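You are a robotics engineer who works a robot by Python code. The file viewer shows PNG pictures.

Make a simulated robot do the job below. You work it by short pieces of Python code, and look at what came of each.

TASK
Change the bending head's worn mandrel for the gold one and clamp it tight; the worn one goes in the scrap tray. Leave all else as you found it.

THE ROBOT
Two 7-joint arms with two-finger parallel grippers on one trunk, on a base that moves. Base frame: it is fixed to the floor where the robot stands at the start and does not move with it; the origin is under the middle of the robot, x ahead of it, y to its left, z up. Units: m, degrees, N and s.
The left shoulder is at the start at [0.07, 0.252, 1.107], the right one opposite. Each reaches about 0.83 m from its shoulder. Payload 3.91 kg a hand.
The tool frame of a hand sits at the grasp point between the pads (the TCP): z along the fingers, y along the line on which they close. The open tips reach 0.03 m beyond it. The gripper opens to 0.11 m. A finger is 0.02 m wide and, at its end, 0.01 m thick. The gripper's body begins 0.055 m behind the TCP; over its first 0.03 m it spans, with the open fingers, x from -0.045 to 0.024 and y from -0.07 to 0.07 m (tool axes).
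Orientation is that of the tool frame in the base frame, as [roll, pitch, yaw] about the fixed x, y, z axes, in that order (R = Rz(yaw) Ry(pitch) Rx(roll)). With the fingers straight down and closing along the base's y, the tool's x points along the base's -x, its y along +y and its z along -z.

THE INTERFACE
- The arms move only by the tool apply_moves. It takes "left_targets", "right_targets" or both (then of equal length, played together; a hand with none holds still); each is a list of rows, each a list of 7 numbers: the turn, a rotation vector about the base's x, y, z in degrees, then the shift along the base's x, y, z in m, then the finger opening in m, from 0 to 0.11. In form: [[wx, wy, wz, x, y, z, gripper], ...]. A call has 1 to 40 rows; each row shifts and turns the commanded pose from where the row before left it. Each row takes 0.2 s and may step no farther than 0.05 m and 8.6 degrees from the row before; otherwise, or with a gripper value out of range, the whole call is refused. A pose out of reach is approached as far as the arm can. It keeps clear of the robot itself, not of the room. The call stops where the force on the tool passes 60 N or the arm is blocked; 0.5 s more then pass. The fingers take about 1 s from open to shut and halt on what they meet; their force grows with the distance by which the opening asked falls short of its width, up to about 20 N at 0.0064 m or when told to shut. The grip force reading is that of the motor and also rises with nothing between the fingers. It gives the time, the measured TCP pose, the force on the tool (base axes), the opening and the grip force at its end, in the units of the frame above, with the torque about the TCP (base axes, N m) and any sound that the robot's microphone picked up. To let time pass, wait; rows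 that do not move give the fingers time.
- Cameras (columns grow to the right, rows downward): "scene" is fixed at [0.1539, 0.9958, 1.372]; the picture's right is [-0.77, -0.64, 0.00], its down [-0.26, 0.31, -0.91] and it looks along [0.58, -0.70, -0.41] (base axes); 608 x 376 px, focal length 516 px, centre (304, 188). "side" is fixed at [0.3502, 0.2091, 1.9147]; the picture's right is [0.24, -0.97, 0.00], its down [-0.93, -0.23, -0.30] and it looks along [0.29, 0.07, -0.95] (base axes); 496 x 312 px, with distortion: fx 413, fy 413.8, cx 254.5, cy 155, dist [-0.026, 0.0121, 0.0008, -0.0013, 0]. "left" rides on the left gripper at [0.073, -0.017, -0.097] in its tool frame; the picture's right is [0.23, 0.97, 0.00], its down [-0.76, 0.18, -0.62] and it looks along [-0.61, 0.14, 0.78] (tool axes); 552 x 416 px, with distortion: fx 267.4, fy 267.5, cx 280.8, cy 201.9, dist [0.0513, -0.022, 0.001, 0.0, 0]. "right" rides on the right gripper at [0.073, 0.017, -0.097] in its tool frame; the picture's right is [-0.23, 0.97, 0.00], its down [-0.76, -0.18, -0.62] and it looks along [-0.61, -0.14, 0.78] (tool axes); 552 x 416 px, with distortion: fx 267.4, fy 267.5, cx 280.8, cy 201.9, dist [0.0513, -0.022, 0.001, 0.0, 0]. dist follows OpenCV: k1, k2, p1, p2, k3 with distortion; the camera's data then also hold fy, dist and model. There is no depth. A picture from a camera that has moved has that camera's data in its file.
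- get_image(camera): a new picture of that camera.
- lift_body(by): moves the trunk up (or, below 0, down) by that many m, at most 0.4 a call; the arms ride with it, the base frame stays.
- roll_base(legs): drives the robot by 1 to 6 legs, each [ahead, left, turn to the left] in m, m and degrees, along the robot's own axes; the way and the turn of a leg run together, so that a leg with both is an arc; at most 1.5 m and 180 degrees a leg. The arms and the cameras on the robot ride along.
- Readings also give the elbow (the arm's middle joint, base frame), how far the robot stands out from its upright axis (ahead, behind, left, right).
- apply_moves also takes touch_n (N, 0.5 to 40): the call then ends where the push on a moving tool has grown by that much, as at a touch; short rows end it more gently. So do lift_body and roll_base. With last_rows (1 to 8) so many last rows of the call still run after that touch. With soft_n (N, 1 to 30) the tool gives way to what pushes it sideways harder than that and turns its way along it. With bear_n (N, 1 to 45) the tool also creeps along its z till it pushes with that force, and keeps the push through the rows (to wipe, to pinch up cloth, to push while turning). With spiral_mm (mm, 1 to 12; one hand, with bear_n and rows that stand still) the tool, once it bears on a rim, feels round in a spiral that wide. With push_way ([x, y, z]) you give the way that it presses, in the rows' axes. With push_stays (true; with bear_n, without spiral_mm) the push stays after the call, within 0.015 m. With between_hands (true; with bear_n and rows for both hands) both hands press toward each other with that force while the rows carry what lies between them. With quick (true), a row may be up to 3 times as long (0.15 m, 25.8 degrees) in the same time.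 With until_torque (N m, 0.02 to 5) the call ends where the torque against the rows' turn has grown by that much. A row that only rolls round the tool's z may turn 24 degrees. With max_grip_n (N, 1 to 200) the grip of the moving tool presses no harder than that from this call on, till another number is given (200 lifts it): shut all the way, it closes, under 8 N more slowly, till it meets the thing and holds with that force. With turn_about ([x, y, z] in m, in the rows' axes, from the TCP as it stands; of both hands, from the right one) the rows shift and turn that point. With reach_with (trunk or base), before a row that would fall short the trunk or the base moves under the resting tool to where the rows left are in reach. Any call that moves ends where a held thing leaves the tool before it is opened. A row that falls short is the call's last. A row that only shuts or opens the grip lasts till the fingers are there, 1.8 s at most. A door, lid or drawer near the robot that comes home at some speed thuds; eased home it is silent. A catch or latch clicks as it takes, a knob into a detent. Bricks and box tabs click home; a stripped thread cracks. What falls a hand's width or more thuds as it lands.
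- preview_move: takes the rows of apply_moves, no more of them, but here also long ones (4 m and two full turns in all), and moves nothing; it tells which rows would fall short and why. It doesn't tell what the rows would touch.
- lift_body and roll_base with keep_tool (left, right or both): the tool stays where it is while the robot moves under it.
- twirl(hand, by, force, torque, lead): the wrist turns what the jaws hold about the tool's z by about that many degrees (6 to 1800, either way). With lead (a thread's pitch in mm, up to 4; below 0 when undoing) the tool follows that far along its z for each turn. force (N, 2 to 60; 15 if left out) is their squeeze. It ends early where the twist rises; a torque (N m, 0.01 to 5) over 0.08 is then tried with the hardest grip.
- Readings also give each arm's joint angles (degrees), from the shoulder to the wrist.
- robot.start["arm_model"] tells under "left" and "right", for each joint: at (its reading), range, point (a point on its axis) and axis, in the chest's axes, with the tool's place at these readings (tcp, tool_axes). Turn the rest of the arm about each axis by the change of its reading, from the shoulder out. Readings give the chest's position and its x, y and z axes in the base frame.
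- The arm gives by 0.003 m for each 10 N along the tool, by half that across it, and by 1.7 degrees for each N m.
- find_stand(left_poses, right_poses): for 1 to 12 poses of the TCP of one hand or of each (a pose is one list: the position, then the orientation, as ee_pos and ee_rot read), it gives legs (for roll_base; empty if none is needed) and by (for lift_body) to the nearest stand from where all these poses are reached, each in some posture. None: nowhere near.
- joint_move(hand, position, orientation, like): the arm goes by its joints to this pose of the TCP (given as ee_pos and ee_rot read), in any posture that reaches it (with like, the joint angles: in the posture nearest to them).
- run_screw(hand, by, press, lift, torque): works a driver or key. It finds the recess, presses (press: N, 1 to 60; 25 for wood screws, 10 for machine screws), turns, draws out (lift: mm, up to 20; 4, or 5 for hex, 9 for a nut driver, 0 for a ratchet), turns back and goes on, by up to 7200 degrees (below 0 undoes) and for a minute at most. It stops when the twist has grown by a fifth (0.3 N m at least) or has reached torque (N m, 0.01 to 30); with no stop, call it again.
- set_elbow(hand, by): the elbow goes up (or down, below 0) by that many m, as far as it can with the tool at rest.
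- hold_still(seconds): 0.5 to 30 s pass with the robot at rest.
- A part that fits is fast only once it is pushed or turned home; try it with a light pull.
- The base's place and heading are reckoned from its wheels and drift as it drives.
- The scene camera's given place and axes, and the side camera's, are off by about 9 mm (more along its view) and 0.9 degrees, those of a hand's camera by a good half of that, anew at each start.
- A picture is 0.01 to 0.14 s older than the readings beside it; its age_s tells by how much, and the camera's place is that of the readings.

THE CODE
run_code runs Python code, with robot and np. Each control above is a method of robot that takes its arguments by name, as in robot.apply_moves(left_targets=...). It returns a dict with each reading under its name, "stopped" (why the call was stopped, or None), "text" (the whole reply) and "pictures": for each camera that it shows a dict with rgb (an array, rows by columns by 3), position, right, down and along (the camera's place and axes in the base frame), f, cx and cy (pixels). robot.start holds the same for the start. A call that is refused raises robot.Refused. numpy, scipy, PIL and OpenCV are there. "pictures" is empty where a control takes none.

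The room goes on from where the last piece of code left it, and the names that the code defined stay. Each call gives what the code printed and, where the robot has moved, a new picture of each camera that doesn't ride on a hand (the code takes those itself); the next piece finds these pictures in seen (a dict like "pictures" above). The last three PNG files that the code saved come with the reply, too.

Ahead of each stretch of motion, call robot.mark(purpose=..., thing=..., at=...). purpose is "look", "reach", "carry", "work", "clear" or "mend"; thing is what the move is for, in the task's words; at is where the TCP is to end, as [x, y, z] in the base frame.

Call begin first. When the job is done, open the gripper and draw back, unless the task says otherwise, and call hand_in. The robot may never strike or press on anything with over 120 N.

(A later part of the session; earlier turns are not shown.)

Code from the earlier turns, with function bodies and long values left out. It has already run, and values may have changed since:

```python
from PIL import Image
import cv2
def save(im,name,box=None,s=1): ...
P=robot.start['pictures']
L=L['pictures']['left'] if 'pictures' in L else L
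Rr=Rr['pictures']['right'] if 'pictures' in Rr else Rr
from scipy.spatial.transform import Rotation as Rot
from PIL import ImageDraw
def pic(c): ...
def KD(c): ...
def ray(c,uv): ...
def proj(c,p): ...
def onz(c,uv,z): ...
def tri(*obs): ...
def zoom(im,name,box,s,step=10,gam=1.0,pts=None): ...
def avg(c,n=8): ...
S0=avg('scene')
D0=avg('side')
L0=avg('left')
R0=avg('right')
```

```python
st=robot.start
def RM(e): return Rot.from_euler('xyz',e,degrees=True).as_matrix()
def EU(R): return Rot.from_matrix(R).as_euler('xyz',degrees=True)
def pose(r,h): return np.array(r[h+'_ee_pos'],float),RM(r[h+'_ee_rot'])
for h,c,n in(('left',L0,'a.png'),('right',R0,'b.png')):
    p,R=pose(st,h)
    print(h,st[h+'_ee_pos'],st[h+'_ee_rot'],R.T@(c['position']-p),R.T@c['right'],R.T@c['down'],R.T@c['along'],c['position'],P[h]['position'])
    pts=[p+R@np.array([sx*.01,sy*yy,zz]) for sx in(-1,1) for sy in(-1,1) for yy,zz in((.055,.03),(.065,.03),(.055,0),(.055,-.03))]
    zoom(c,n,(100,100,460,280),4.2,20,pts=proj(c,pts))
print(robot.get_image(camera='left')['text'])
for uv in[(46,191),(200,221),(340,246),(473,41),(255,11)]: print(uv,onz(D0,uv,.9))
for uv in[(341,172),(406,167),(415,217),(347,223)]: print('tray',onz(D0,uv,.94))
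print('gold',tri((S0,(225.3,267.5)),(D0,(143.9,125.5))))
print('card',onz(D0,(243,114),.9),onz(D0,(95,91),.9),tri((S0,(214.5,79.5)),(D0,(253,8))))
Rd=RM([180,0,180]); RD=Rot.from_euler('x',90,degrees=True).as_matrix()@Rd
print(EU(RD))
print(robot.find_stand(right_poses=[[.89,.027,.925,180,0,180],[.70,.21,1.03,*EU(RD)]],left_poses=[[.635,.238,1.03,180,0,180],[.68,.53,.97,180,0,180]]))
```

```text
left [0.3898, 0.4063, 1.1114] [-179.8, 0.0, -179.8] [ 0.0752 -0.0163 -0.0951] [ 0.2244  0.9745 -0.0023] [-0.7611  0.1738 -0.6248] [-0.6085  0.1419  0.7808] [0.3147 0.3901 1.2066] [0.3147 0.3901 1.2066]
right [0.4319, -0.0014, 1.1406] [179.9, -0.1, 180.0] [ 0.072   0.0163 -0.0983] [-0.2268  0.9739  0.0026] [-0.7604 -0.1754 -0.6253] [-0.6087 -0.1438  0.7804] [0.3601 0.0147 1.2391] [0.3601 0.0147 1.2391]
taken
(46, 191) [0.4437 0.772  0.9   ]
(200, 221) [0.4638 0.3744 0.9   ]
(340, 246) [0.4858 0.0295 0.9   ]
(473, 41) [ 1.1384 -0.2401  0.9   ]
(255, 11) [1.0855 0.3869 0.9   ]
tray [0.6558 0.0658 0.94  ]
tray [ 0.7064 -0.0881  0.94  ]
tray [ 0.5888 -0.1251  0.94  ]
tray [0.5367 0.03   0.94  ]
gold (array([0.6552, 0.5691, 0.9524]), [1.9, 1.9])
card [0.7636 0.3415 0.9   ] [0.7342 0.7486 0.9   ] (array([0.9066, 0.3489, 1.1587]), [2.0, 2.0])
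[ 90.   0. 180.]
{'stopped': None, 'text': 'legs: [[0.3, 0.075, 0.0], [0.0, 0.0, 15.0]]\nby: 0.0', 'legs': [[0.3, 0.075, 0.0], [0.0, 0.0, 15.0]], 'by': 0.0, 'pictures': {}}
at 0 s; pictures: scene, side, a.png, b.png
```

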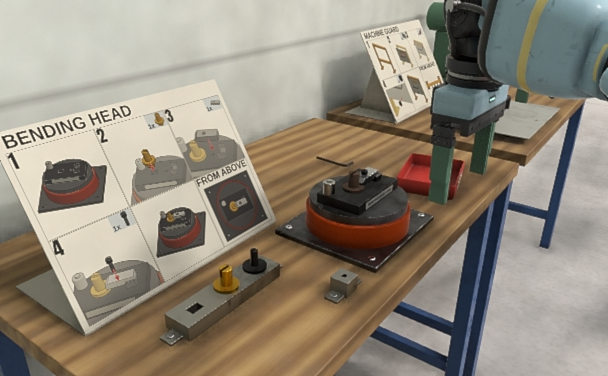

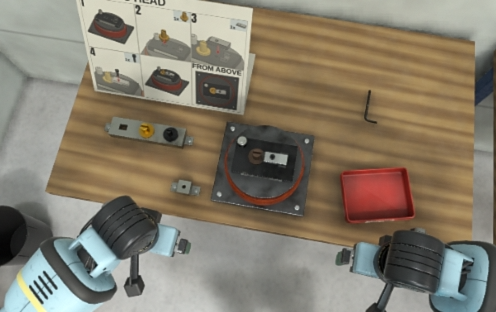

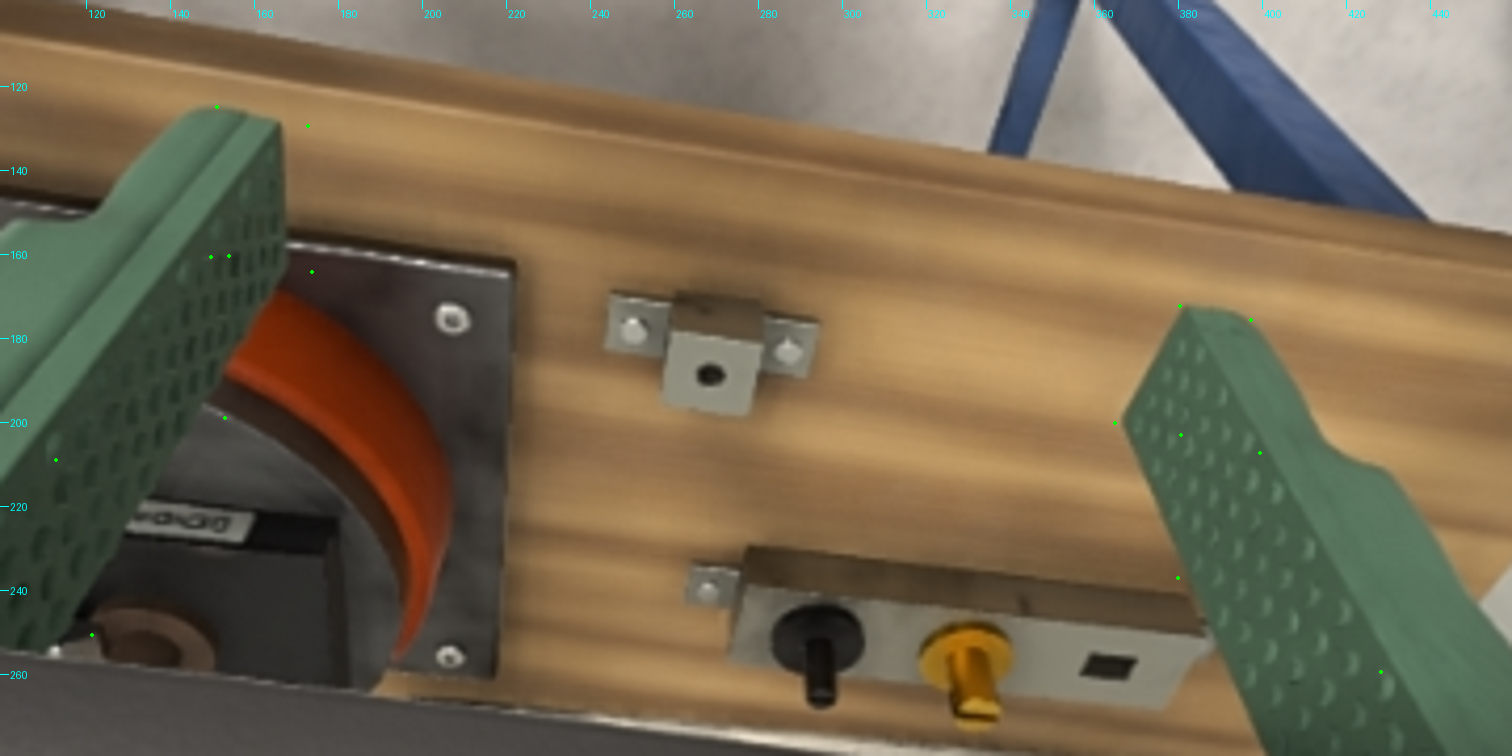

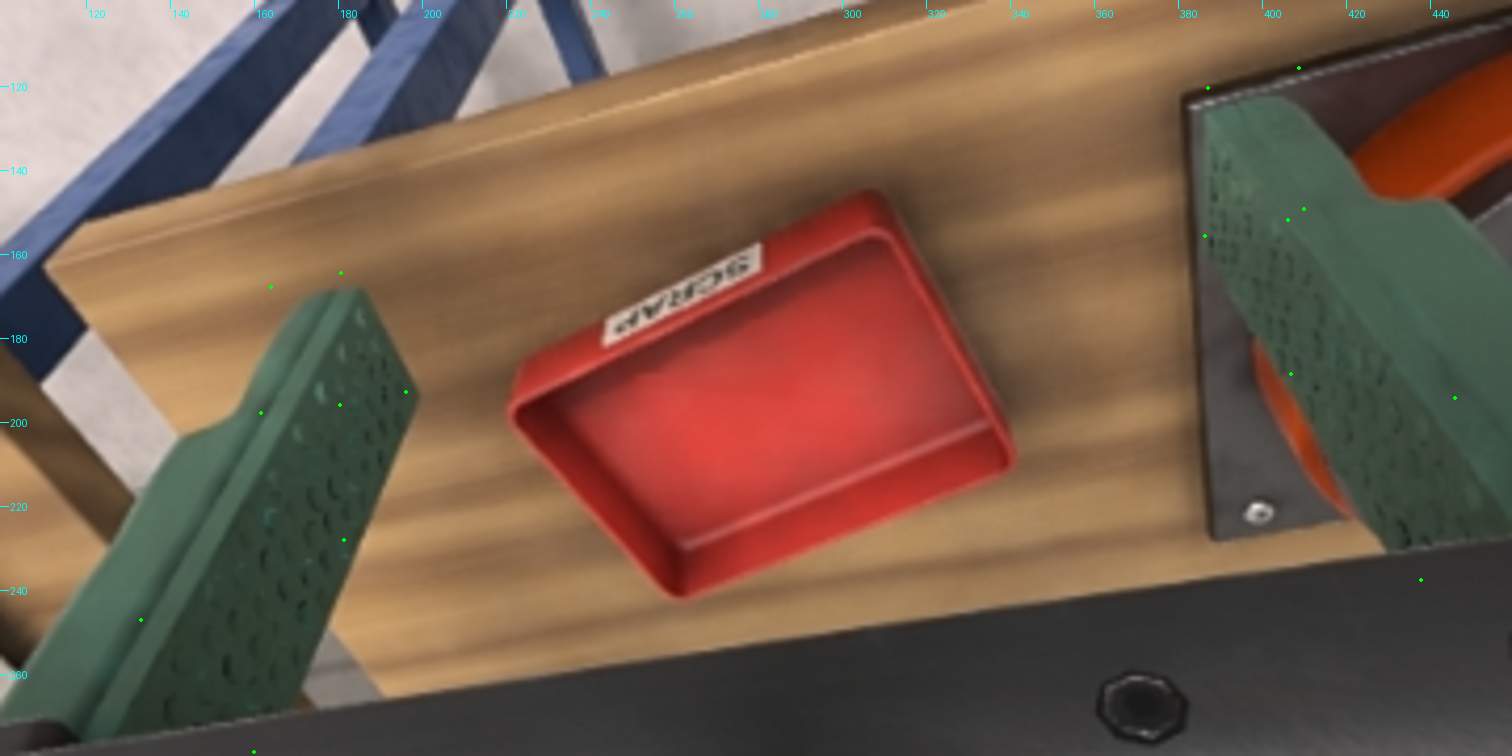

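```python
from scipy.optimize import least_squares
AM=st['arm_model']
def rv(v): return Rot.from_rotvec(np.array(v,float),degrees=True).as_matrix()
def rod(a,t):
    K=np.array([[0,-a[2],a[1]],[a[2],0,-a[0]],[-a[1],a[0],0]]);return np.eye(3)+np.sin(t)*K+(1-np.cos(t))*K@K
def fk(h,q,cp,cA):
    m=AM[h];R=np.eye(3);t=np.zeros(3);pts=[]
    for i in range(7):
        a=np.array(m['axis'][i]);a=a/np.linalg.norm(a);p=np.array(m['point'][i]);pts.append(R@p+t)
        Ri=rod(a,np.radians(q[i]-m['at'][i]));t=R@(p-Ri@p)+t;R=R@Ri
    C=np.array(cA).T
    return C@(R@np.array(m['tcp'])+t)+cp, C@R@np.array(m['tool_axes']).T,[C@p+cp for p in pts]
for h in('left','right'):
    p,R,pts=fk(h,st[h+'_joint angles'],np.array(st['chest position']),st['chest axes']);print(p,EU(R),np.array(pts))
def ik(h,p,R,cp,cA,q0):
    lo,hi=np.array(AM[h]['range']).T
    def f(q):
        a,B,_=fk(h,q,cp,cA)
        return np.r_[(a-p)*1000,Rot.from_matrix(B@R.T).as_rotvec(degrees=True)*3,(q-q0)*.004]
    s=least_squares(f,np.clip(q0,lo+3.1,hi-3.1),bounds=(lo+3,hi-3))
    return s.x,np.linalg.norm(s.fun[:6]),fk(h,s.x,cp,cA)[2][3]
def chest(x,y,th,dz=0):
    Z=rv([0,0,th]);return Z@np.array([.054,0,1.117+dz])+[x,y,0],(Z@np.array(st['chest axes']).T).T
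for b in[(.25,.22,0),(.25,.18,8),(.22,.22,4)]:
    cp,cA=chest(*b);print(b)
    q=np.array(st['right_joint angles'])
    for n,p,R in[('key',[.89,.027,.925],rv([0,0,0])@Rd),('mid',[.8,.1,1.05],rv([45,0,0])@Rd)]+[('D%d'%a,np.array([.635,.238,1.03])+rv([0,0,a])@[.07,-.027,0],rv([0,0,a])@RD) for a in(0,30,60,0,-30,-60)]:
        q,e,el=ik('right',np.array(p),R,cp,cA,q);print(' ',n,q.round(0),round(e,1),el)
```

```text
[0.3887 0.4049 1.1103] [-179.9821   -0.0076 -179.9026] [[0.0695 0.1813 1.1074]
 [0.0695 0.2513 1.1074]
 [0.0764 0.3425 1.1475]
 [0.1205 0.5493 1.2498]
 [0.2151 0.5186 1.2758]
 [0.3887 0.405  1.3003]
 [0.3887 0.405  1.2453]]
[ 0.4318 -0.0027  1.1414] [ 179.9371   -0.0239 -179.9837] [[ 0.0695 -0.1827  1.1074]
 [ 0.0695 -0.2527  1.1074]
 [ 0.1617 -0.2719  1.1403]
 [ 0.3798 -0.2884  1.2263]
 [ 0.4153 -0.2008  1.2666]
 [ 0.4319 -0.0029  1.3314]
 [ 0.4319 -0.0029  1.2764]]
(0.25, 0.22, 0)
  key [120.  25. -90.  65.  91. -91.  40.] 0.0 [ 0.6351 -0.1471  1.1119]
  mid [114.  43. -69.  93. 116. -73.  49.] 0.0 [ 0.5851 -0.2369  1.0944]
  D0 [ 78.  39. -53. 115. 124. -34.  35.] 0.0 [ 0.5396 -0.2246  0.9429]
  D30 [ 85.  21. -53.  88. 139. -71.  20.] 0.0 [ 0.5974 -0.1278  0.9449]
  D60 [  95.    1.  -57.   59.  144. -103.   13.] 0.0 [ 0.6313 -0.0142  0.9833]
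  D0 [ 74.  36. -47. 115. 118. -38.  40.] 0.0 [ 0.5337 -0.212   0.9222]
  D-30 [ 45.  21. -22. 139.  53. -50.  82.] 0.0 [ 0.434  -0.1406  0.8119]
  D-60 [ 12. -20. -23. 141.  25. -38.  48.] 57.5 [0.2559 0.0926 0.8042]
(0.25, 0.18, 8)
  key [120.  35. -89.  76.  90. -91.  49.] 0.0 [ 0.6656 -0.1849  1.1101]
  mid [114.  51. -70. 102. 114. -68.  56.] 0.0 [ 0.6172 -0.2676  1.098 ]
  D0 [ 78.  46. -55. 121. 119. -24.  41.] 0.0 [ 0.5835 -0.2535  0.9581]
  D30 [ 83.  27. -51.  95. 138. -63.  22.] 0.0 [ 0.6302 -0.1541  0.9415]
  D60 [ 92.   8. -55.  67. 144. -96.  14.] 0.0 [ 0.6609 -0.0404  0.9722]
  D0 [ 82.  48. -60. 121. 124. -22.  37.] 0.0 [ 0.5877 -0.2584  0.9715]
  D-30 [ 119.   55. -110.  141.  144.   35.   23.] 12.6 [ 0.6015 -0.2859  1.0968]
  D-60 [ 80.  29. -91. 141. 131.  90. -13.] 62.0 [ 0.6105 -0.1597  0.9154]
(0.22, 0.22, 4)
  key [120.  28. -90.  60.  91. -91.  37.] 0.0 [ 0.6257 -0.1325  1.112 ]
  mid [115.  46. -70.  89. 117. -73.  46.] 0.0 [ 0.5754 -0.2278  1.0981]
  D0 [ 78.  43. -51. 112. 129. -35.  31.] 0.0 [ 0.5309 -0.2214  0.9511]
  D30 [ 87.  24. -52.  85. 141. -72.  18.] 0.0 [ 0.5896 -0.1235  0.9541]
  D60 [  96.    4.  -56.   55.  146. -106.   11.] 0.0 [ 0.6222 -0.0057  0.9929]
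  D0 [ 76.  42. -48. 112. 126. -36.  34.] 0.0 [ 0.5285 -0.2163  0.9418]
  D-30 [ 45.  24. -18. 137.  55. -48.  82.] 0.0 [ 0.4297 -0.1475  0.8202]
  D-60 [ 18. -20. -15. 141.  26. -44.  51.] 51.9 [0.2674 0.0921 0.7975]
at 0 s; pictures: none, as the robot has not moved
```

```python
LOG=[]
def rep(r,hs=('left','right')):
    global last
    last=r; LOG.append({k:v for k,v in r.items() if k!='pictures'})
    print('t',r['clock'],'stopped',r['stopped'])
    for h in hs: print(h,r[h+'_ee_pos'],r[h+'_ee_rot'],'F',r[h+'_ft_force'],'T',r[h+'_ft_torque'],'w',r[h+'_width'],r[h+'_finger_force'],'q',r[h+'_joint angles'],'el',r[h+'_elbow'])
    for k,v in r.items():
        if k not in st and k not in('pictures','text'): print('  ',k,v)
robot.mark(purpose='reach',thing='hex key',at=[.885,.027,.92])
r=robot.roll_base(legs=[[.24,.21,4]]);rep(r);print(r['text'])
L1=avg('left');R1=avg('right');S1=avg('scene');D1=avg('side');r1=r
save(L1,'a.png',None,2.5);save(R1,'b.png',None,2.5)
for h,c in(('left',L1),('right',R1)):
    p,R=pose(r,h);print(R.T@(c['position']-p),R.T@c['right'],R.T@c['along'])
```

```text
t 2.8 stopped None
left [0.5949, 0.6516, 1.1113] [-179.9, -0.1, -175.9] F [0.0, -0.5, 1.0] T [0.0, -0.01, 0.03] w 0.1097 0.1 q [19.4, 114.0, 29.7, 113.1, 119.3, -96.7, 33.3] el [0.3186, 0.7774, 1.2502]
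right [0.666, 0.2475, 1.1415] [179.9, 0.0, -176.1] F [1.0, 0.6, -0.5] T [0.02, 0.02, 0.0] w 0.1101 0.0 q [138.8, 11.1, -74.6, 90.4, 110.4, -108.0, 85.2] el [0.6337, -0.0413, 1.2245]
clock: 2.8
left_ee_pos: [0.5949, 0.6516, 1.1113]
left_ee_rot: [-179.9, -0.1, -175.9]
left_ft_force: [0.0, -0.5, 1.0]
left_ft_torque: [0.0, -0.01, 0.03]
left_width: 0.1097
left_finger_force: 0.1
left_joint angles: [19.4, 114.0, 29.7, 113.1, 119.3, -96.7, 33.3]
left_elbow: [0.3186, 0.7774, 1.2502]
right_ee_pos: [0.666, 0.2475, 1.1415]
right_ee_rot: [179.9, 0.0, -176.1]
right_ft_force: [1.0, 0.6, -0.5]
right_ft_torque: [0.02, 0.02, 0.0]
right_width: 0.1101
right_finger_force: 0.0
right_joint angles: [138.8, 11.1, -74.6, 90.4, 110.4, -108.0, 85.2]
right_elbow: [0.6337, -0.0413, 1.2245]
trunk travel left (down, up): [-0.372, 0.143]
robot x, y, heading: [0.2373, 0.2208, 4.1]
stands out: [0.482, 0.3, 0.629, 0.353]
chest position: [0.2872, 0.2243, 1.1171]
chest axes: [[0.8705, 0.0605, -0.4885], [-0.0695, 0.9976, -0.0003], [0.4873, 0.0342, 0.8726]]
[ 0.0748 -0.0159 -0.0965] [ 0.2263  0.974  -0.0008] [-0.6081  0.1419  0.781 ]
[ 0.0729  0.0162 -0.0981] [-0.2264  0.9741  0.0014] [-0.607  -0.1423  0.782 ]
at 3 s; pictures: scene, side, a.png, b.png
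```

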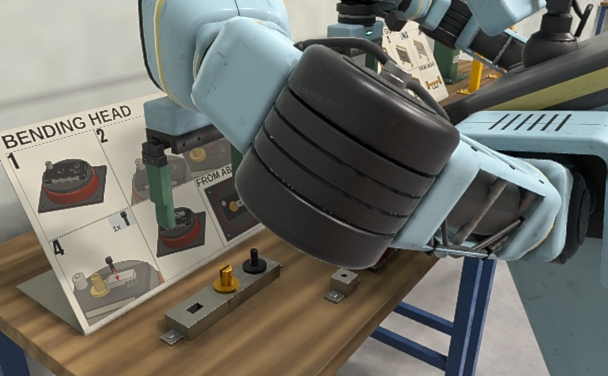

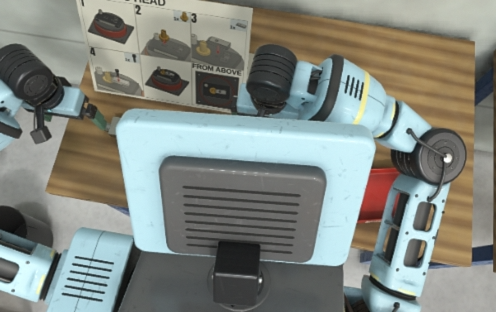

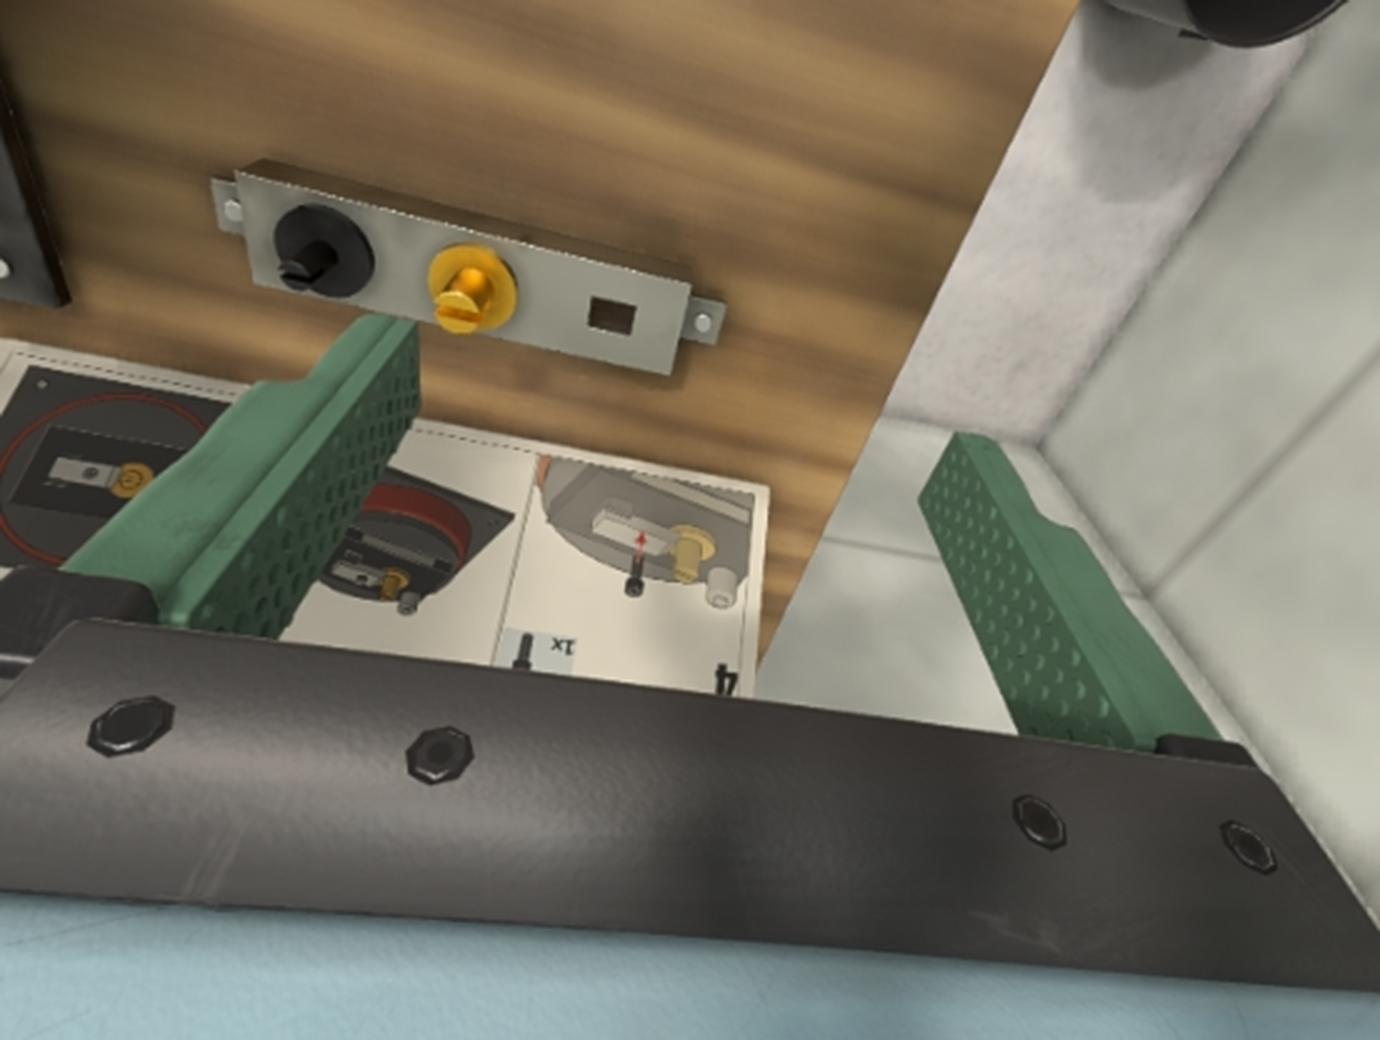

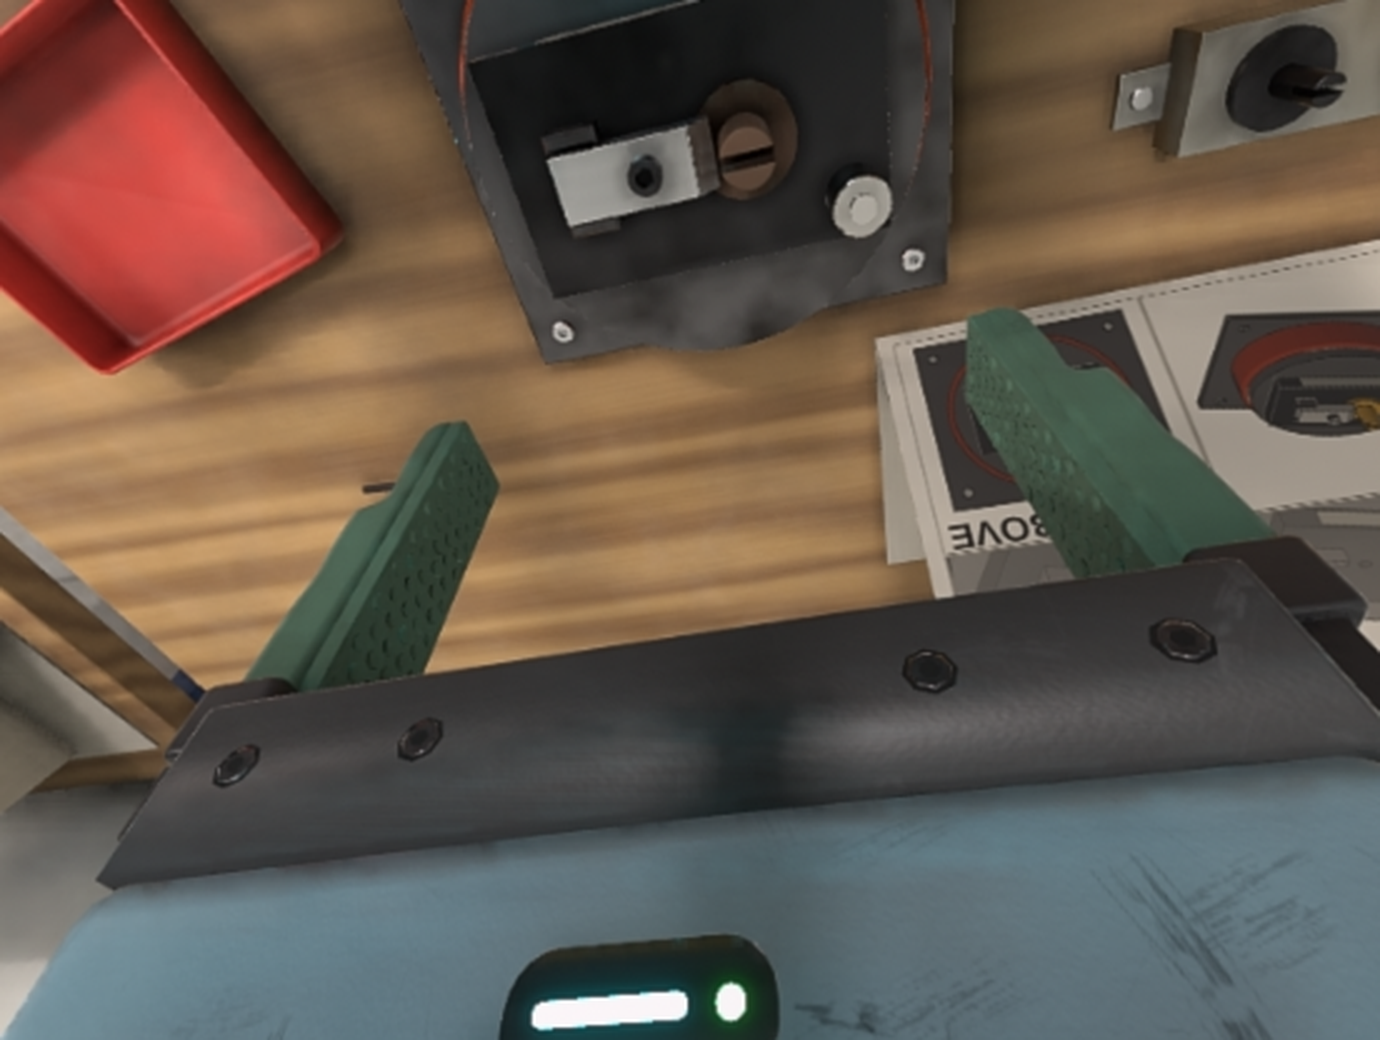

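```python
for a,b in((L0,R0),(L1,R1)): print(a['position'],b['position'],np.linalg.norm(a['position']-b['position']),a['right'],a['along'],b['right'],b['along'])
zoom(R1,'a.png',(205,20,365,110),9,10,gam=.55)
zoom(R1,'b.png',(243,55,273,85),32,5,gam=.45)
zoom(L1,'c.png',(190,175,315,275),10,10,gam=1)
```

```text
[0.3147 0.3901 1.2066] [0.3601 0.0147 1.2391] 0.37952940597534734 [-0.2278  0.9737 -0.0011] [ 0.608   0.1413 -0.7813] [ 0.2268  0.9739 -0.0013] [ 0.6073 -0.1424 -0.7817]
[0.5216 0.6306 1.208 ] [0.5922 0.2585 1.2396] 0.3800543776882461 [-0.2954  0.9553 -0.0005] [ 0.5951  0.1836 -0.7823] [0.1596 0.9872 0.0003] [ 0.6152 -0.0993 -0.7822]
at 3 s; pictures: a.png, b.png, c.png
```

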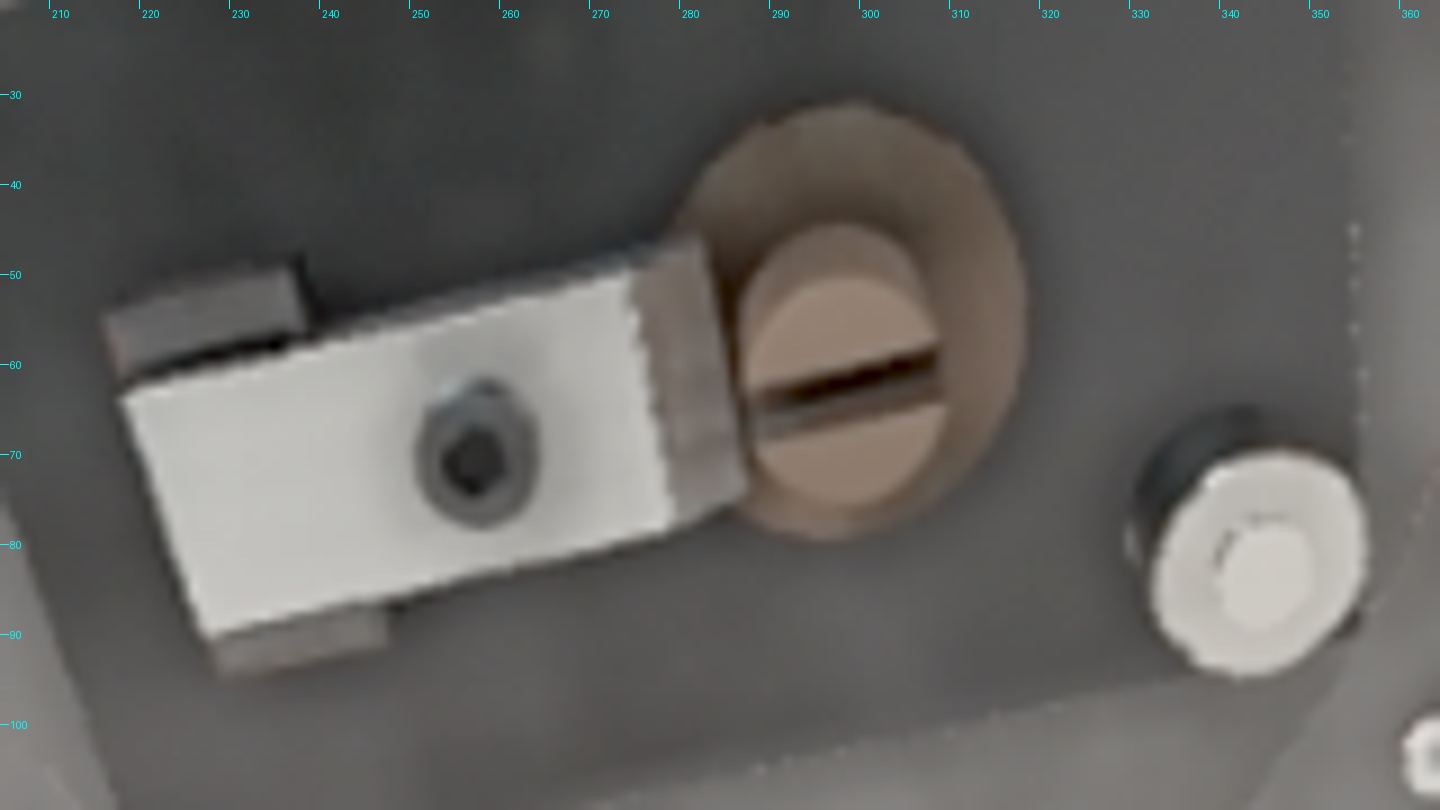

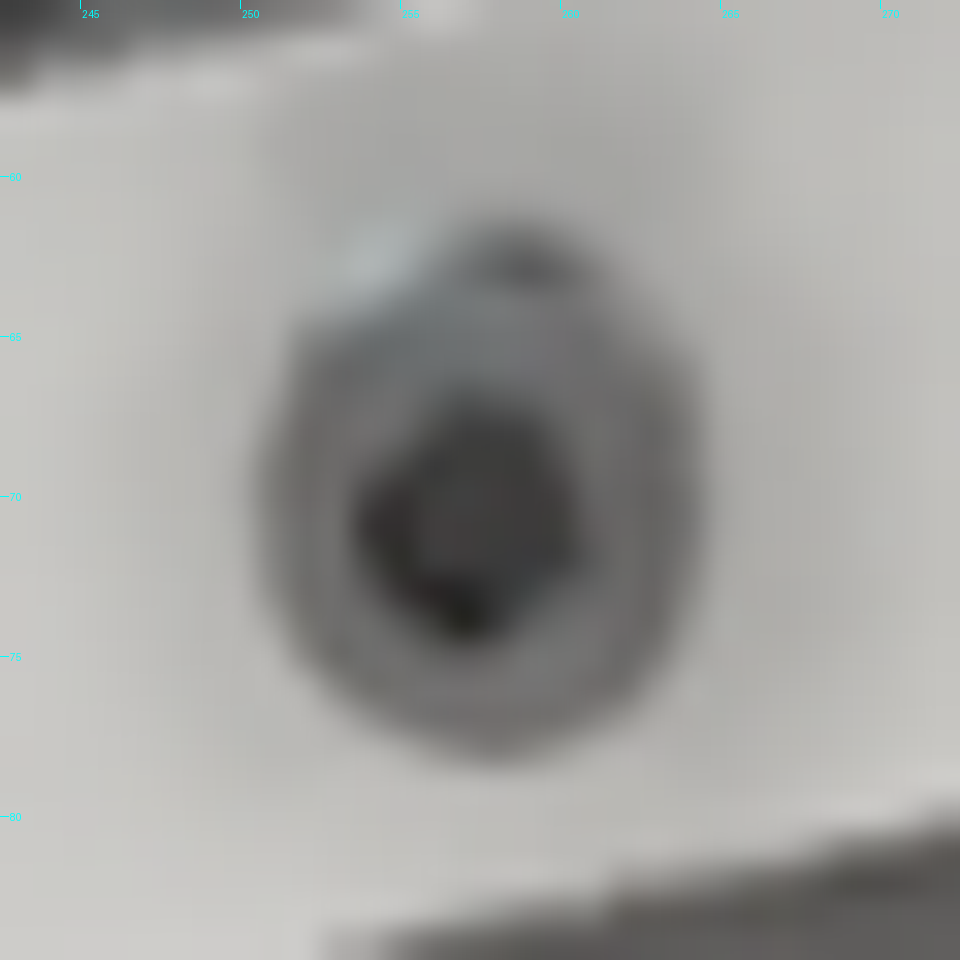

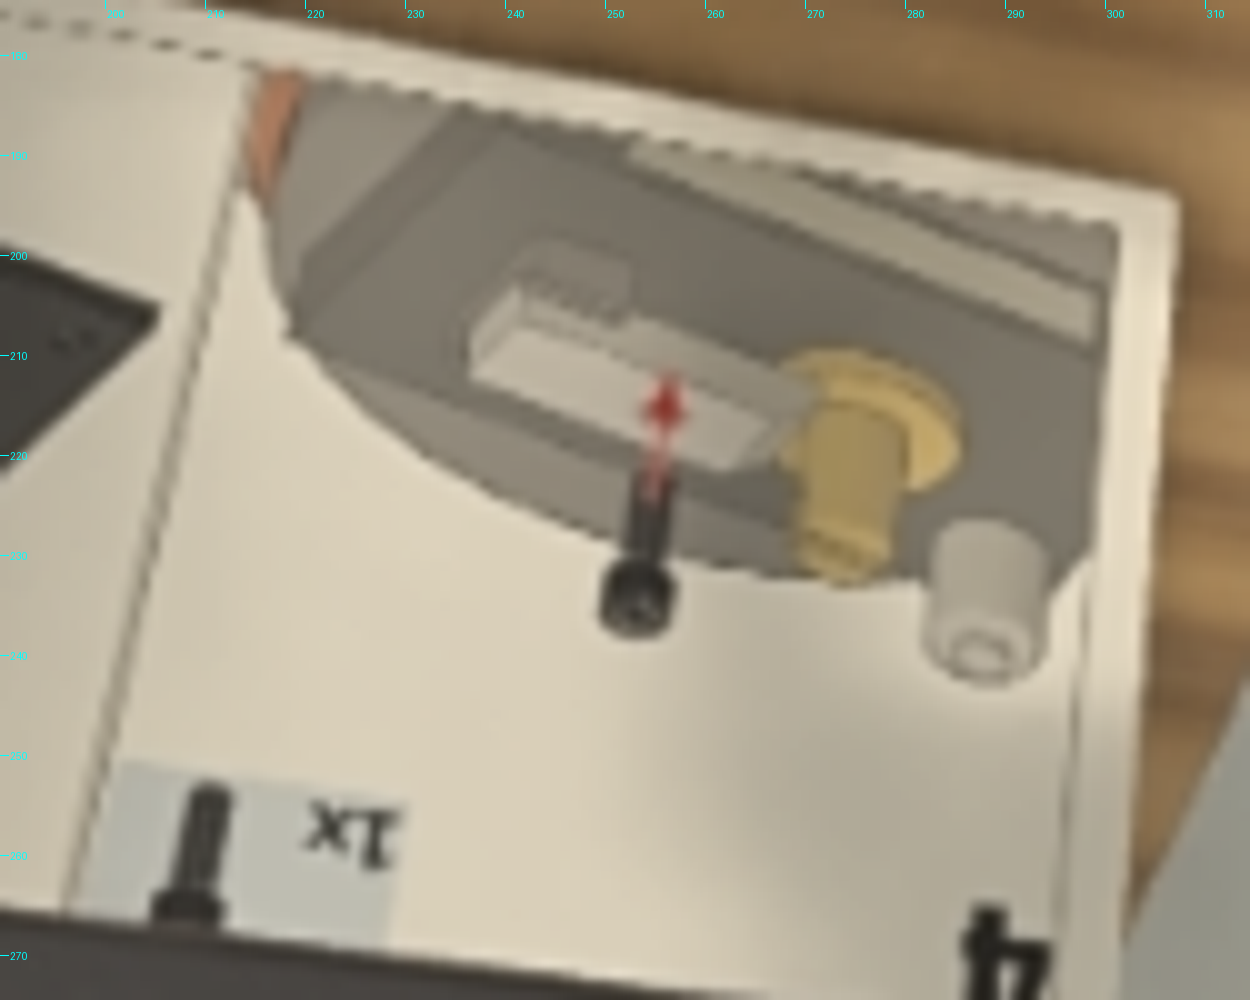

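```python
def sheet(items,name,hw=9,s=12,gam=.8,cols=7):
    tiles=[]
    for lab,c,uv in items:
        a=(255*(c['rgb']/255.)**gam).astype(np.uint8);n=2*hw*s
        M=np.array([[1/s,0,uv[0]-hw+.5/s],[0,1/s,uv[1]-hw+.5/s]])
        t=Image.fromarray(cv2.warpAffine(a,M,(n,n),flags=cv2.INTER_CUBIC|cv2.WARP_INVERSE_MAP));d=ImageDraw.Draw(t)
        for k in range(-hw,hw+1,2):
            d.point([(n/2+k*s,n/2),(n/2,n/2+k*s)],fill='cyan')
        d.line([(n/2-4,n/2),(n/2+4,n/2)],fill='red');d.line([(n/2,n/2-4),(n/2,n/2+4)],fill='red');d.text((2,2),'%s %.1f %.1f'%(lab,*uv),fill='yellow');tiles.append(t)
    W=Image.new('RGB',(min(cols,len(tiles))*(n+2),((len(tiles)-1)//cols+1)*(n+2)))
    for i,t in enumerate(tiles): W.paste(t,((i%cols)*(n+2),(i//cols)*(n+2)))
    W.save(name)
V={'S0':S0,'D0':D0,'L0':L0,'R0':R0,'L1':L1,'R1':R1}
RD_={'L0':st,'R0':st,'L1':r1,'R1':r1}
OBS={
'bNL':{'S0':(371.5,257.8),'D0':(218.8,193.7),'L0':(207.3,175.3)},
'bNR':{'S0':(420.8,214.3),'D0':(296.4,207.1),'L0':(53.3,154.2)},
'bFL':{'S0':(288.5,226.4),'D0':(232.2,128.1),'L0':(206.7,256),'R1':(364.7,103.4)},
'bFR':{'D0':(306.3,140.5),'R0':(399.2,221.5),'R1':(224.6,132.2)},
'holder':{'S0':(343.8,275.1),'D0':(183.4,186.2),'L0':(268.7,188.7)},
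'screw':{'S0':(363.8,170.3),'D0':(271.9,156.0),'R1':(257.4,70.7)},
'roller':{'S0':(328.6,180.6),'D0':(241.5,140.0),'R1':(345.3,83.4)},
'worn':{'S0':(353.7,172.3),'D0':(256.3,152.6),'R1':(298.6,63.2)},
'gold':{'S0':(225.3,267.5),'D0':(143.9,125.5),'L0':(332,269),'L1':(182.2,124.5)},
'rackh':{'S0':(194.3,307.5),'D0':(122.7,126.6),'L0':(363.5,258.2),'L1':(244.6,125.7)},
'rackb':{'D0':(189,140.5),'L0':(268,240),'L1':(93,83.6),'R1':(456.4,38.8)},
'rNR':{'S0':(279,263.8),'L0':(276.3,238.5),'L1':(93.6,68.3),'R1':(479.6,11.7),'D0':(181.3,145.8)},
'rFL':{'S0':(164,313.7),'L0':(376.5,267.8),'L1':(268,149.6),'D0':(112.4,115.8)},
'rNL':{'S0':(188.7,327.5),'L1':(275.8,112.9)},
'rFR':{'L0':(272.8,254.8),'L1':(101,112.7),'R1':(470.4,62),'D0':(185.3,127.8)},
'kshort':{'S0':(352.7,162),'D0':(376.4,122.2),'R1':(144.8,195.5)},
}
it=[(k+' '+v,V[v],uv) for k,o in OBS.items() for v,uv in o.items() if v[0] in 'LR']
sheet(it,'a.png')
FT={'L0':{(1,-1):(166.3,128.5),(-1,-1):(167.5,162.5),(1,1):(381.8,172.6),(-1,1):(366.4,199.3)},
    'R0':{(1,-1):(185.5,168),(-1,-1):(199.3,194),(1,1):(386.3,126),(-1,1):(386,159.5)}}
sheet([(v+str(k),V[v[0]+n],uv) for n in '01' for v,o in FT.items() for k,uv in o.items()],'b.png',cols=4,s=14)
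```

```text
at 3 s; pictures: a.png, b.png
```

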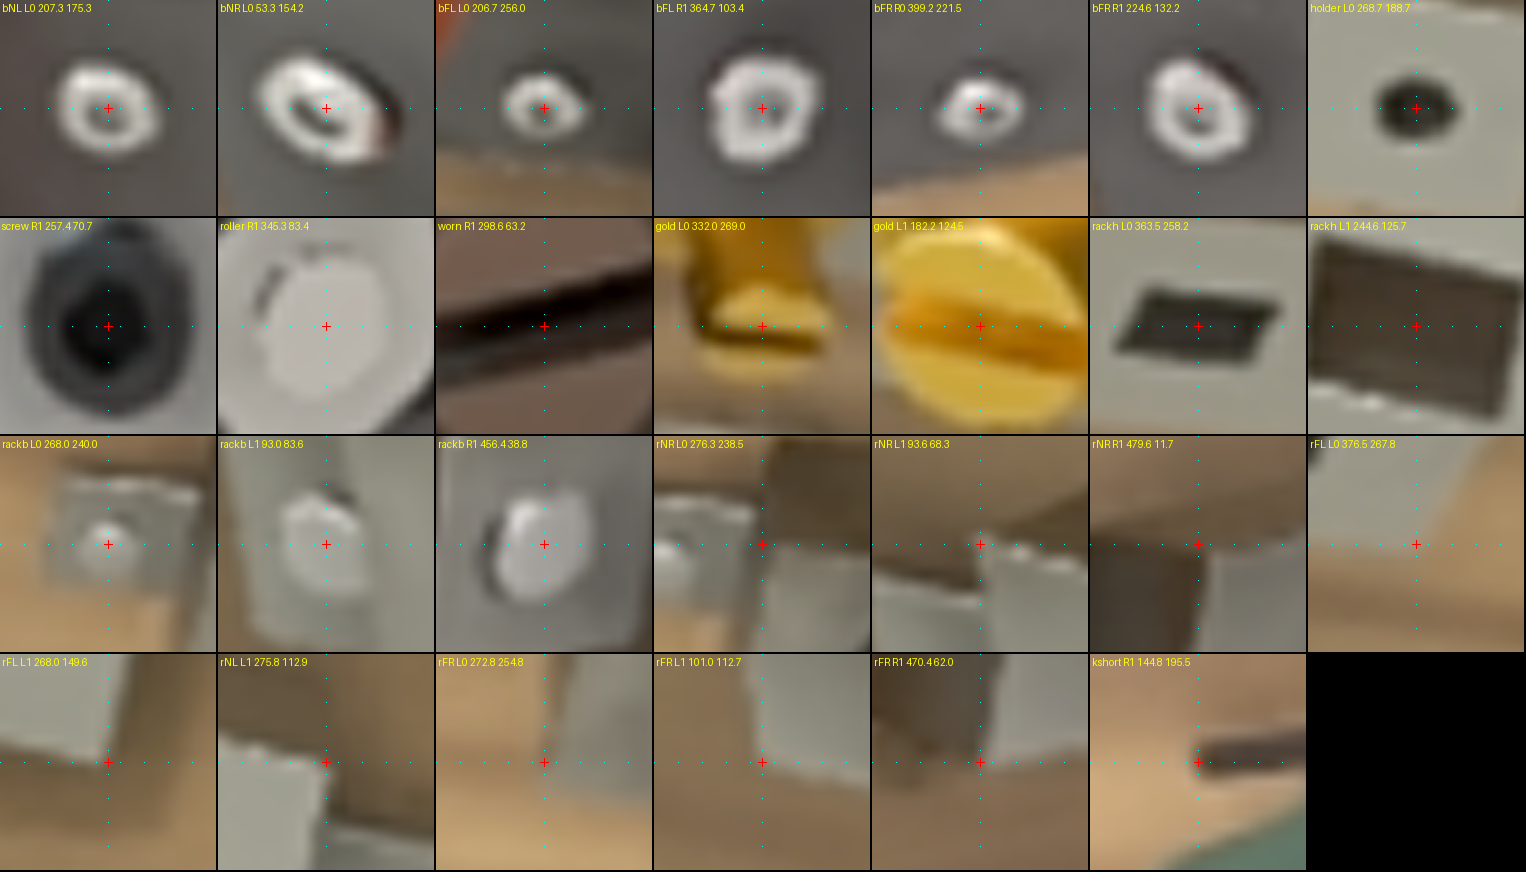

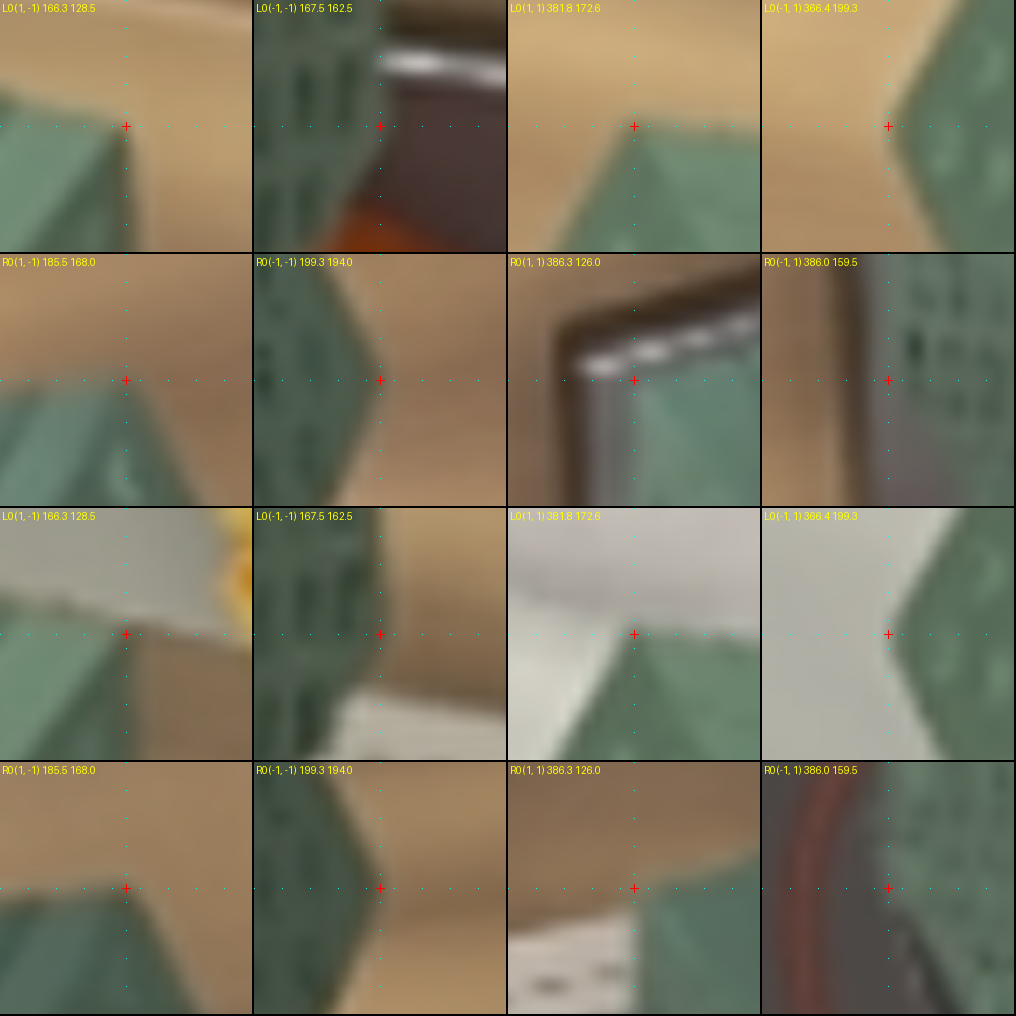

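```python
OBS['gold']['L0']=(332.3,269.7);OBS['gold']['L1']=(182.4,124.7);OBS['rackh']['L1']=(244.3,126.0);OBS['rackb']['L0']=(268,240.5);OBS['rNR']['R1']=(480.3,12.4);OBS['rNR']['L1']=(93.4,67.9)
OBS['rFL']['L0']=(376.3,268.4);OBS['rFL']['L1']=(267.4,149.5);OBS['rFR']['L0']=(272.8,256);OBS['rFR']['R1']=(470.8,62.4);OBS['bNL']['L0']=(207.2,175.6);OBS['bNR']['L0']=(52.8,154.5)
OBS['klong']={'S0':(316.2,157),'D0':(369.3,89.5)};OBS['kcorner']={'S0':(346,165.7),'D0':(364,120)}
FTO=[('L',.1097,k,uv) for k,uv in {(1,-1):(166.5,128.2),(-1,-1):(167.8,162.8),(1,1):(381.5,172.2),(-1,1):(366.4,199.3)}.items()]+[('R',.1101,k,uv) for k,uv in {(1,-1):(185.5,167.6),(-1,-1):(199.4,194),(1,1):(386.5,126.4),(-1,1):(385.7,159.8)}.items()]
def orth(M):
    u,_,v=np.linalg.svd(M);return u@v
NOM={}
for k,s in(('L',1),('R',-1)):
    rr=np.array([s*.2267,.974,0]);aa=np.array([-.608,s*.1415,.7812]);NOM[k]=(np.array([.073,-s*.017,-.097]),orth(np.array([rr,np.cross(aa,rr),aa]).T))
HN={'L':'left','R':'right'}
def camR(c): return orth(np.array([c['right'],c['down'],c['along']]).T)
def handpose(k,c,r):
    p1,R1_=pose(r,HN[k]);R2=camR(c)@NOM[k][1].T;p2=c['position']-R2@NOM[k][0]
    return (p1+p2)/2,orth(R1_+R2)
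def pj(c,q):
    K,D=KD(c);x=q[0]/q[2];y=q[1]/q[2];r2=x*x+y*y;k=1+D[0]*r2+D[1]*r2*r2
    return np.array([K[0,0]*(x*k+2*D[2]*x*y+D[3]*(r2+2*x*x))+K[0,2],K[1,1]*(y*k+D[2]*(r2+2*y*y)+2*D[3]*x*y)+K[1,2]])
def frv(v):
    t=np.linalg.norm(v)
    return np.eye(3) if t<1e-12 else rod(np.array(v)/t,np.radians(t))
EXTRA=[lambda X:[(X[a][2]-X['bNL'][2])/.0003 for a in('bNR','bFL','bFR')]+[(X[a][2]-X['rackh'][2])/.0003 for a in('rNR','rNL','rFL','rFR')]+list((X['bNL']+X['bFR']-X['bNR']-X['bFL'])/.0005)+[(np.linalg.norm(X['bNL']-X['bFR'])-np.linalg.norm(X['bNR']-X['bFL']))/.0005]]
HP={}
def BA(show=True):
    global C,X,MT,HB,FG
    vs=[v for v in V if any(v in o for o in OBS.values())];hv=[v for v in vs if v[0] in 'LR'];ks=[k for k in OBS if len(OBS[k])>1]
    for v in hv:
        if v not in HP: HP[v]=handpose(v[0],V[v],RD_[v])
    X0={k:tri(*[(V[v],uv) for v,uv in OBS[k].items()])[0] for k in ks}
    def un(x):
        M={k:(NOM[k][0]+x[i*6:i*6+3]*.003,frv(x[i*6+3:i*6+6]*.4)@NOM[k][1]) for i,k in enumerate('LR')}
        cs={v:(V[v]['position']+x[12+i*6:15+i*6]*.008,frv(x[15+i*6:18+i*6]*.7)@camR(V[v])) for i,v in enumerate(('S0','D0'))}
        for v in vs:
            if v[0] in 'SD': cs[v]=cs[v[0]+'0']
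        Z=frv([0,0,x[26]*.3]);t=np.r_[x[24:26]*.005,0];fg=np.array([.01,0,.03])+x[27:30]*[.0005,.0007,.001];H={}
        for i,v in enumerate(hv):
            e=x[30+6*i:36+6*i];p=HP[v][0]+e[:3]*.0006;R=frv(e[3:]*.07)@HP[v][1]
            if v[1:]=='0':p=Z@p+t;R=Z@R
            H[v]=(p,R);cs[v]=(p+R@M[v[0]][0],R@M[v[0]][1])
        n=30+6*len(hv)
        return M,cs,{k:X0[k]+x[n+3*i:n+3*i+3]*.001 for i,k in enumerate(ks)},fg,H,n
    def f(x):
        M,cs,XX,fg,H,n=un(x);o=[x[:n]]
        for k in ks:
            for v,uv in OBS[k].items(): o.append((pj(V[v],cs[v][1].T@(XX[k]-cs[v][0]))-uv)/.4)
        for k,w,(sx,sy),uv in FTO: o.append((pj(V[k+'0'],M[k][1].T@(np.array([sx*fg[0],sy*(w/2+fg[1]),fg[2]])-M[k][0]))-uv)/.4)
        for e in EXTRA:o.append(e(XX))
        return np.concatenate(o)
    s=least_squares(f,np.zeros(30+6*len(hv)+3*len(ks)),loss='soft_l1',f_scale=2,max_nfev=25)
    MT,cs,X,FG,HB,n=un(s.x)
    C={v:dict(V[v],position=cs[v][0],right=cs[v][1][:,0],down=cs[v][1][:,1],along=cs[v][1][:,2]) for v in vs}
    print('cost',round(s.cost,1),'dof',len(s.fun)-len(s.x),'mounts',s.x[:12].round(2),'fixed',s.x[12:24].round(1),'base',s.x[24:27].round(2),'fg',FG)
    cov=np.sqrt(np.diag(np.linalg.inv(s.jac.T@s.jac)))
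    for i,k in enumerate(ks):
        if show is True or k in show: print(k,X[k],cov[n+3*i:n+3*i+3].round(1),{v:round(float(np.linalg.norm(proj(C[v],X[k])-uv)),1) for v,uv in OBS[k].items()})
BA()
```

```text
cost 27.9 dof 91 mounts [-0.04  0.18  1.87 -2.06 -0.39 -0.03  1.23 -0.   -1.29  1.58 -0.97 -0.5 ] fixed [ 0.6  0.8 -2.   0.2  1.2 -0.   0.5 -0.1 -0.6 -0.8  0.  -0.9] base [ 0.06  0.14 -0.58] fg [0.0096 0.0003 0.0297]
bNL [0.5499 0.3381 0.8736] [1.2 1.  2.5] {'S0': 0.5, 'D0': 0.2, 'L0': 0.2}
bNR [0.561  0.1378 0.8737] [1.3 1.5 2.5] {'S0': 0.2, 'D0': 0.0, 'L0': 0.2}
bFL [0.731  0.348  0.8736] [1.5 1.  2.5] {'S0': 0.1, 'D0': 0.1, 'L0': 0.1, 'R1': 0.1}
bFR [0.742  0.1478 0.8736] [1.6 1.5 2.5] {'D0': 0.2, 'R0': 0.2, 'R1': 0.1}
holder [0.5446 0.4283 0.8865] [1.3 0.9 2.5] {'S0': 0.2, 'D0': 0.3, 'L0': 0.1}
screw [0.6468 0.2254 0.9745] [1.2 0.9 2.4] {'S0': 0.1, 'D0': 0.2, 'R1': 0.1}
roller [0.6708 0.3051 0.9728] [1.2 0.8 2.3] {'S0': 0.0, 'D0': 0.3, 'R1': 0.1}
worn [0.6446 0.2632 0.9831] [1.1 0.8 2.3] {'S0': 0.1, 'D0': 0.2, 'R1': 0.0}
gold [0.6686 0.5658 0.9164] [1.4 0.8 2.3] {'S0': 0.4, 'D0': 0.6, 'L0': 0.2, 'L1': 0.3}
rackh [0.6653 0.6313 0.8819] [1.4 1.  2.3] {'S0': 0.4, 'D0': 0.1, 'L0': 0.2, 'L1': 0.1}
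rackb [0.6745 0.4531 0.8654] [1.4 0.9 2.5] {'D0': 0.6, 'L0': 0.2, 'L1': 0.1, 'R1': 0.2}
rNR [0.6495 0.4641 0.8817] [1.3 0.9 2.3] {'S0': 0.6, 'L0': 0.7, 'L1': 0.1, 'R1': 0.3, 'D0': 0.3}
rFL [0.6881 0.6677 0.8819] [1.5 1.1 2.4] {'S0': 0.1, 'L0': 0.1, 'L1': 0.2, 'D0': 0.2}
rNL [0.6378 0.6641 0.8818] [1.3 1.  2.4] {'S0': 0.1, 'L1': 0.1}
rFR [0.699  0.4672 0.8819] [1.5 0.9 2.4] {'L0': 1.2, 'L1': 0.5, 'R1': 0.3, 'D0': 0.5}
kshort [ 0.8428 -0.0311  0.862 ] [2.7 3.1 3.7] {'S0': 0.2, 'D0': 0.1, 'R1': 0.2}
klong [0.9366 0.0022 0.8616] [3.4 3.  4. ] {'S0': 0.0, 'D0': 0.0}
kcorner [0.8404 0.0034 0.8633] [2.7 2.8 3.6] {'S0': 0.1, 'D0': 0.2}
at 3 s; pictures: none, as the robot has not moved
```

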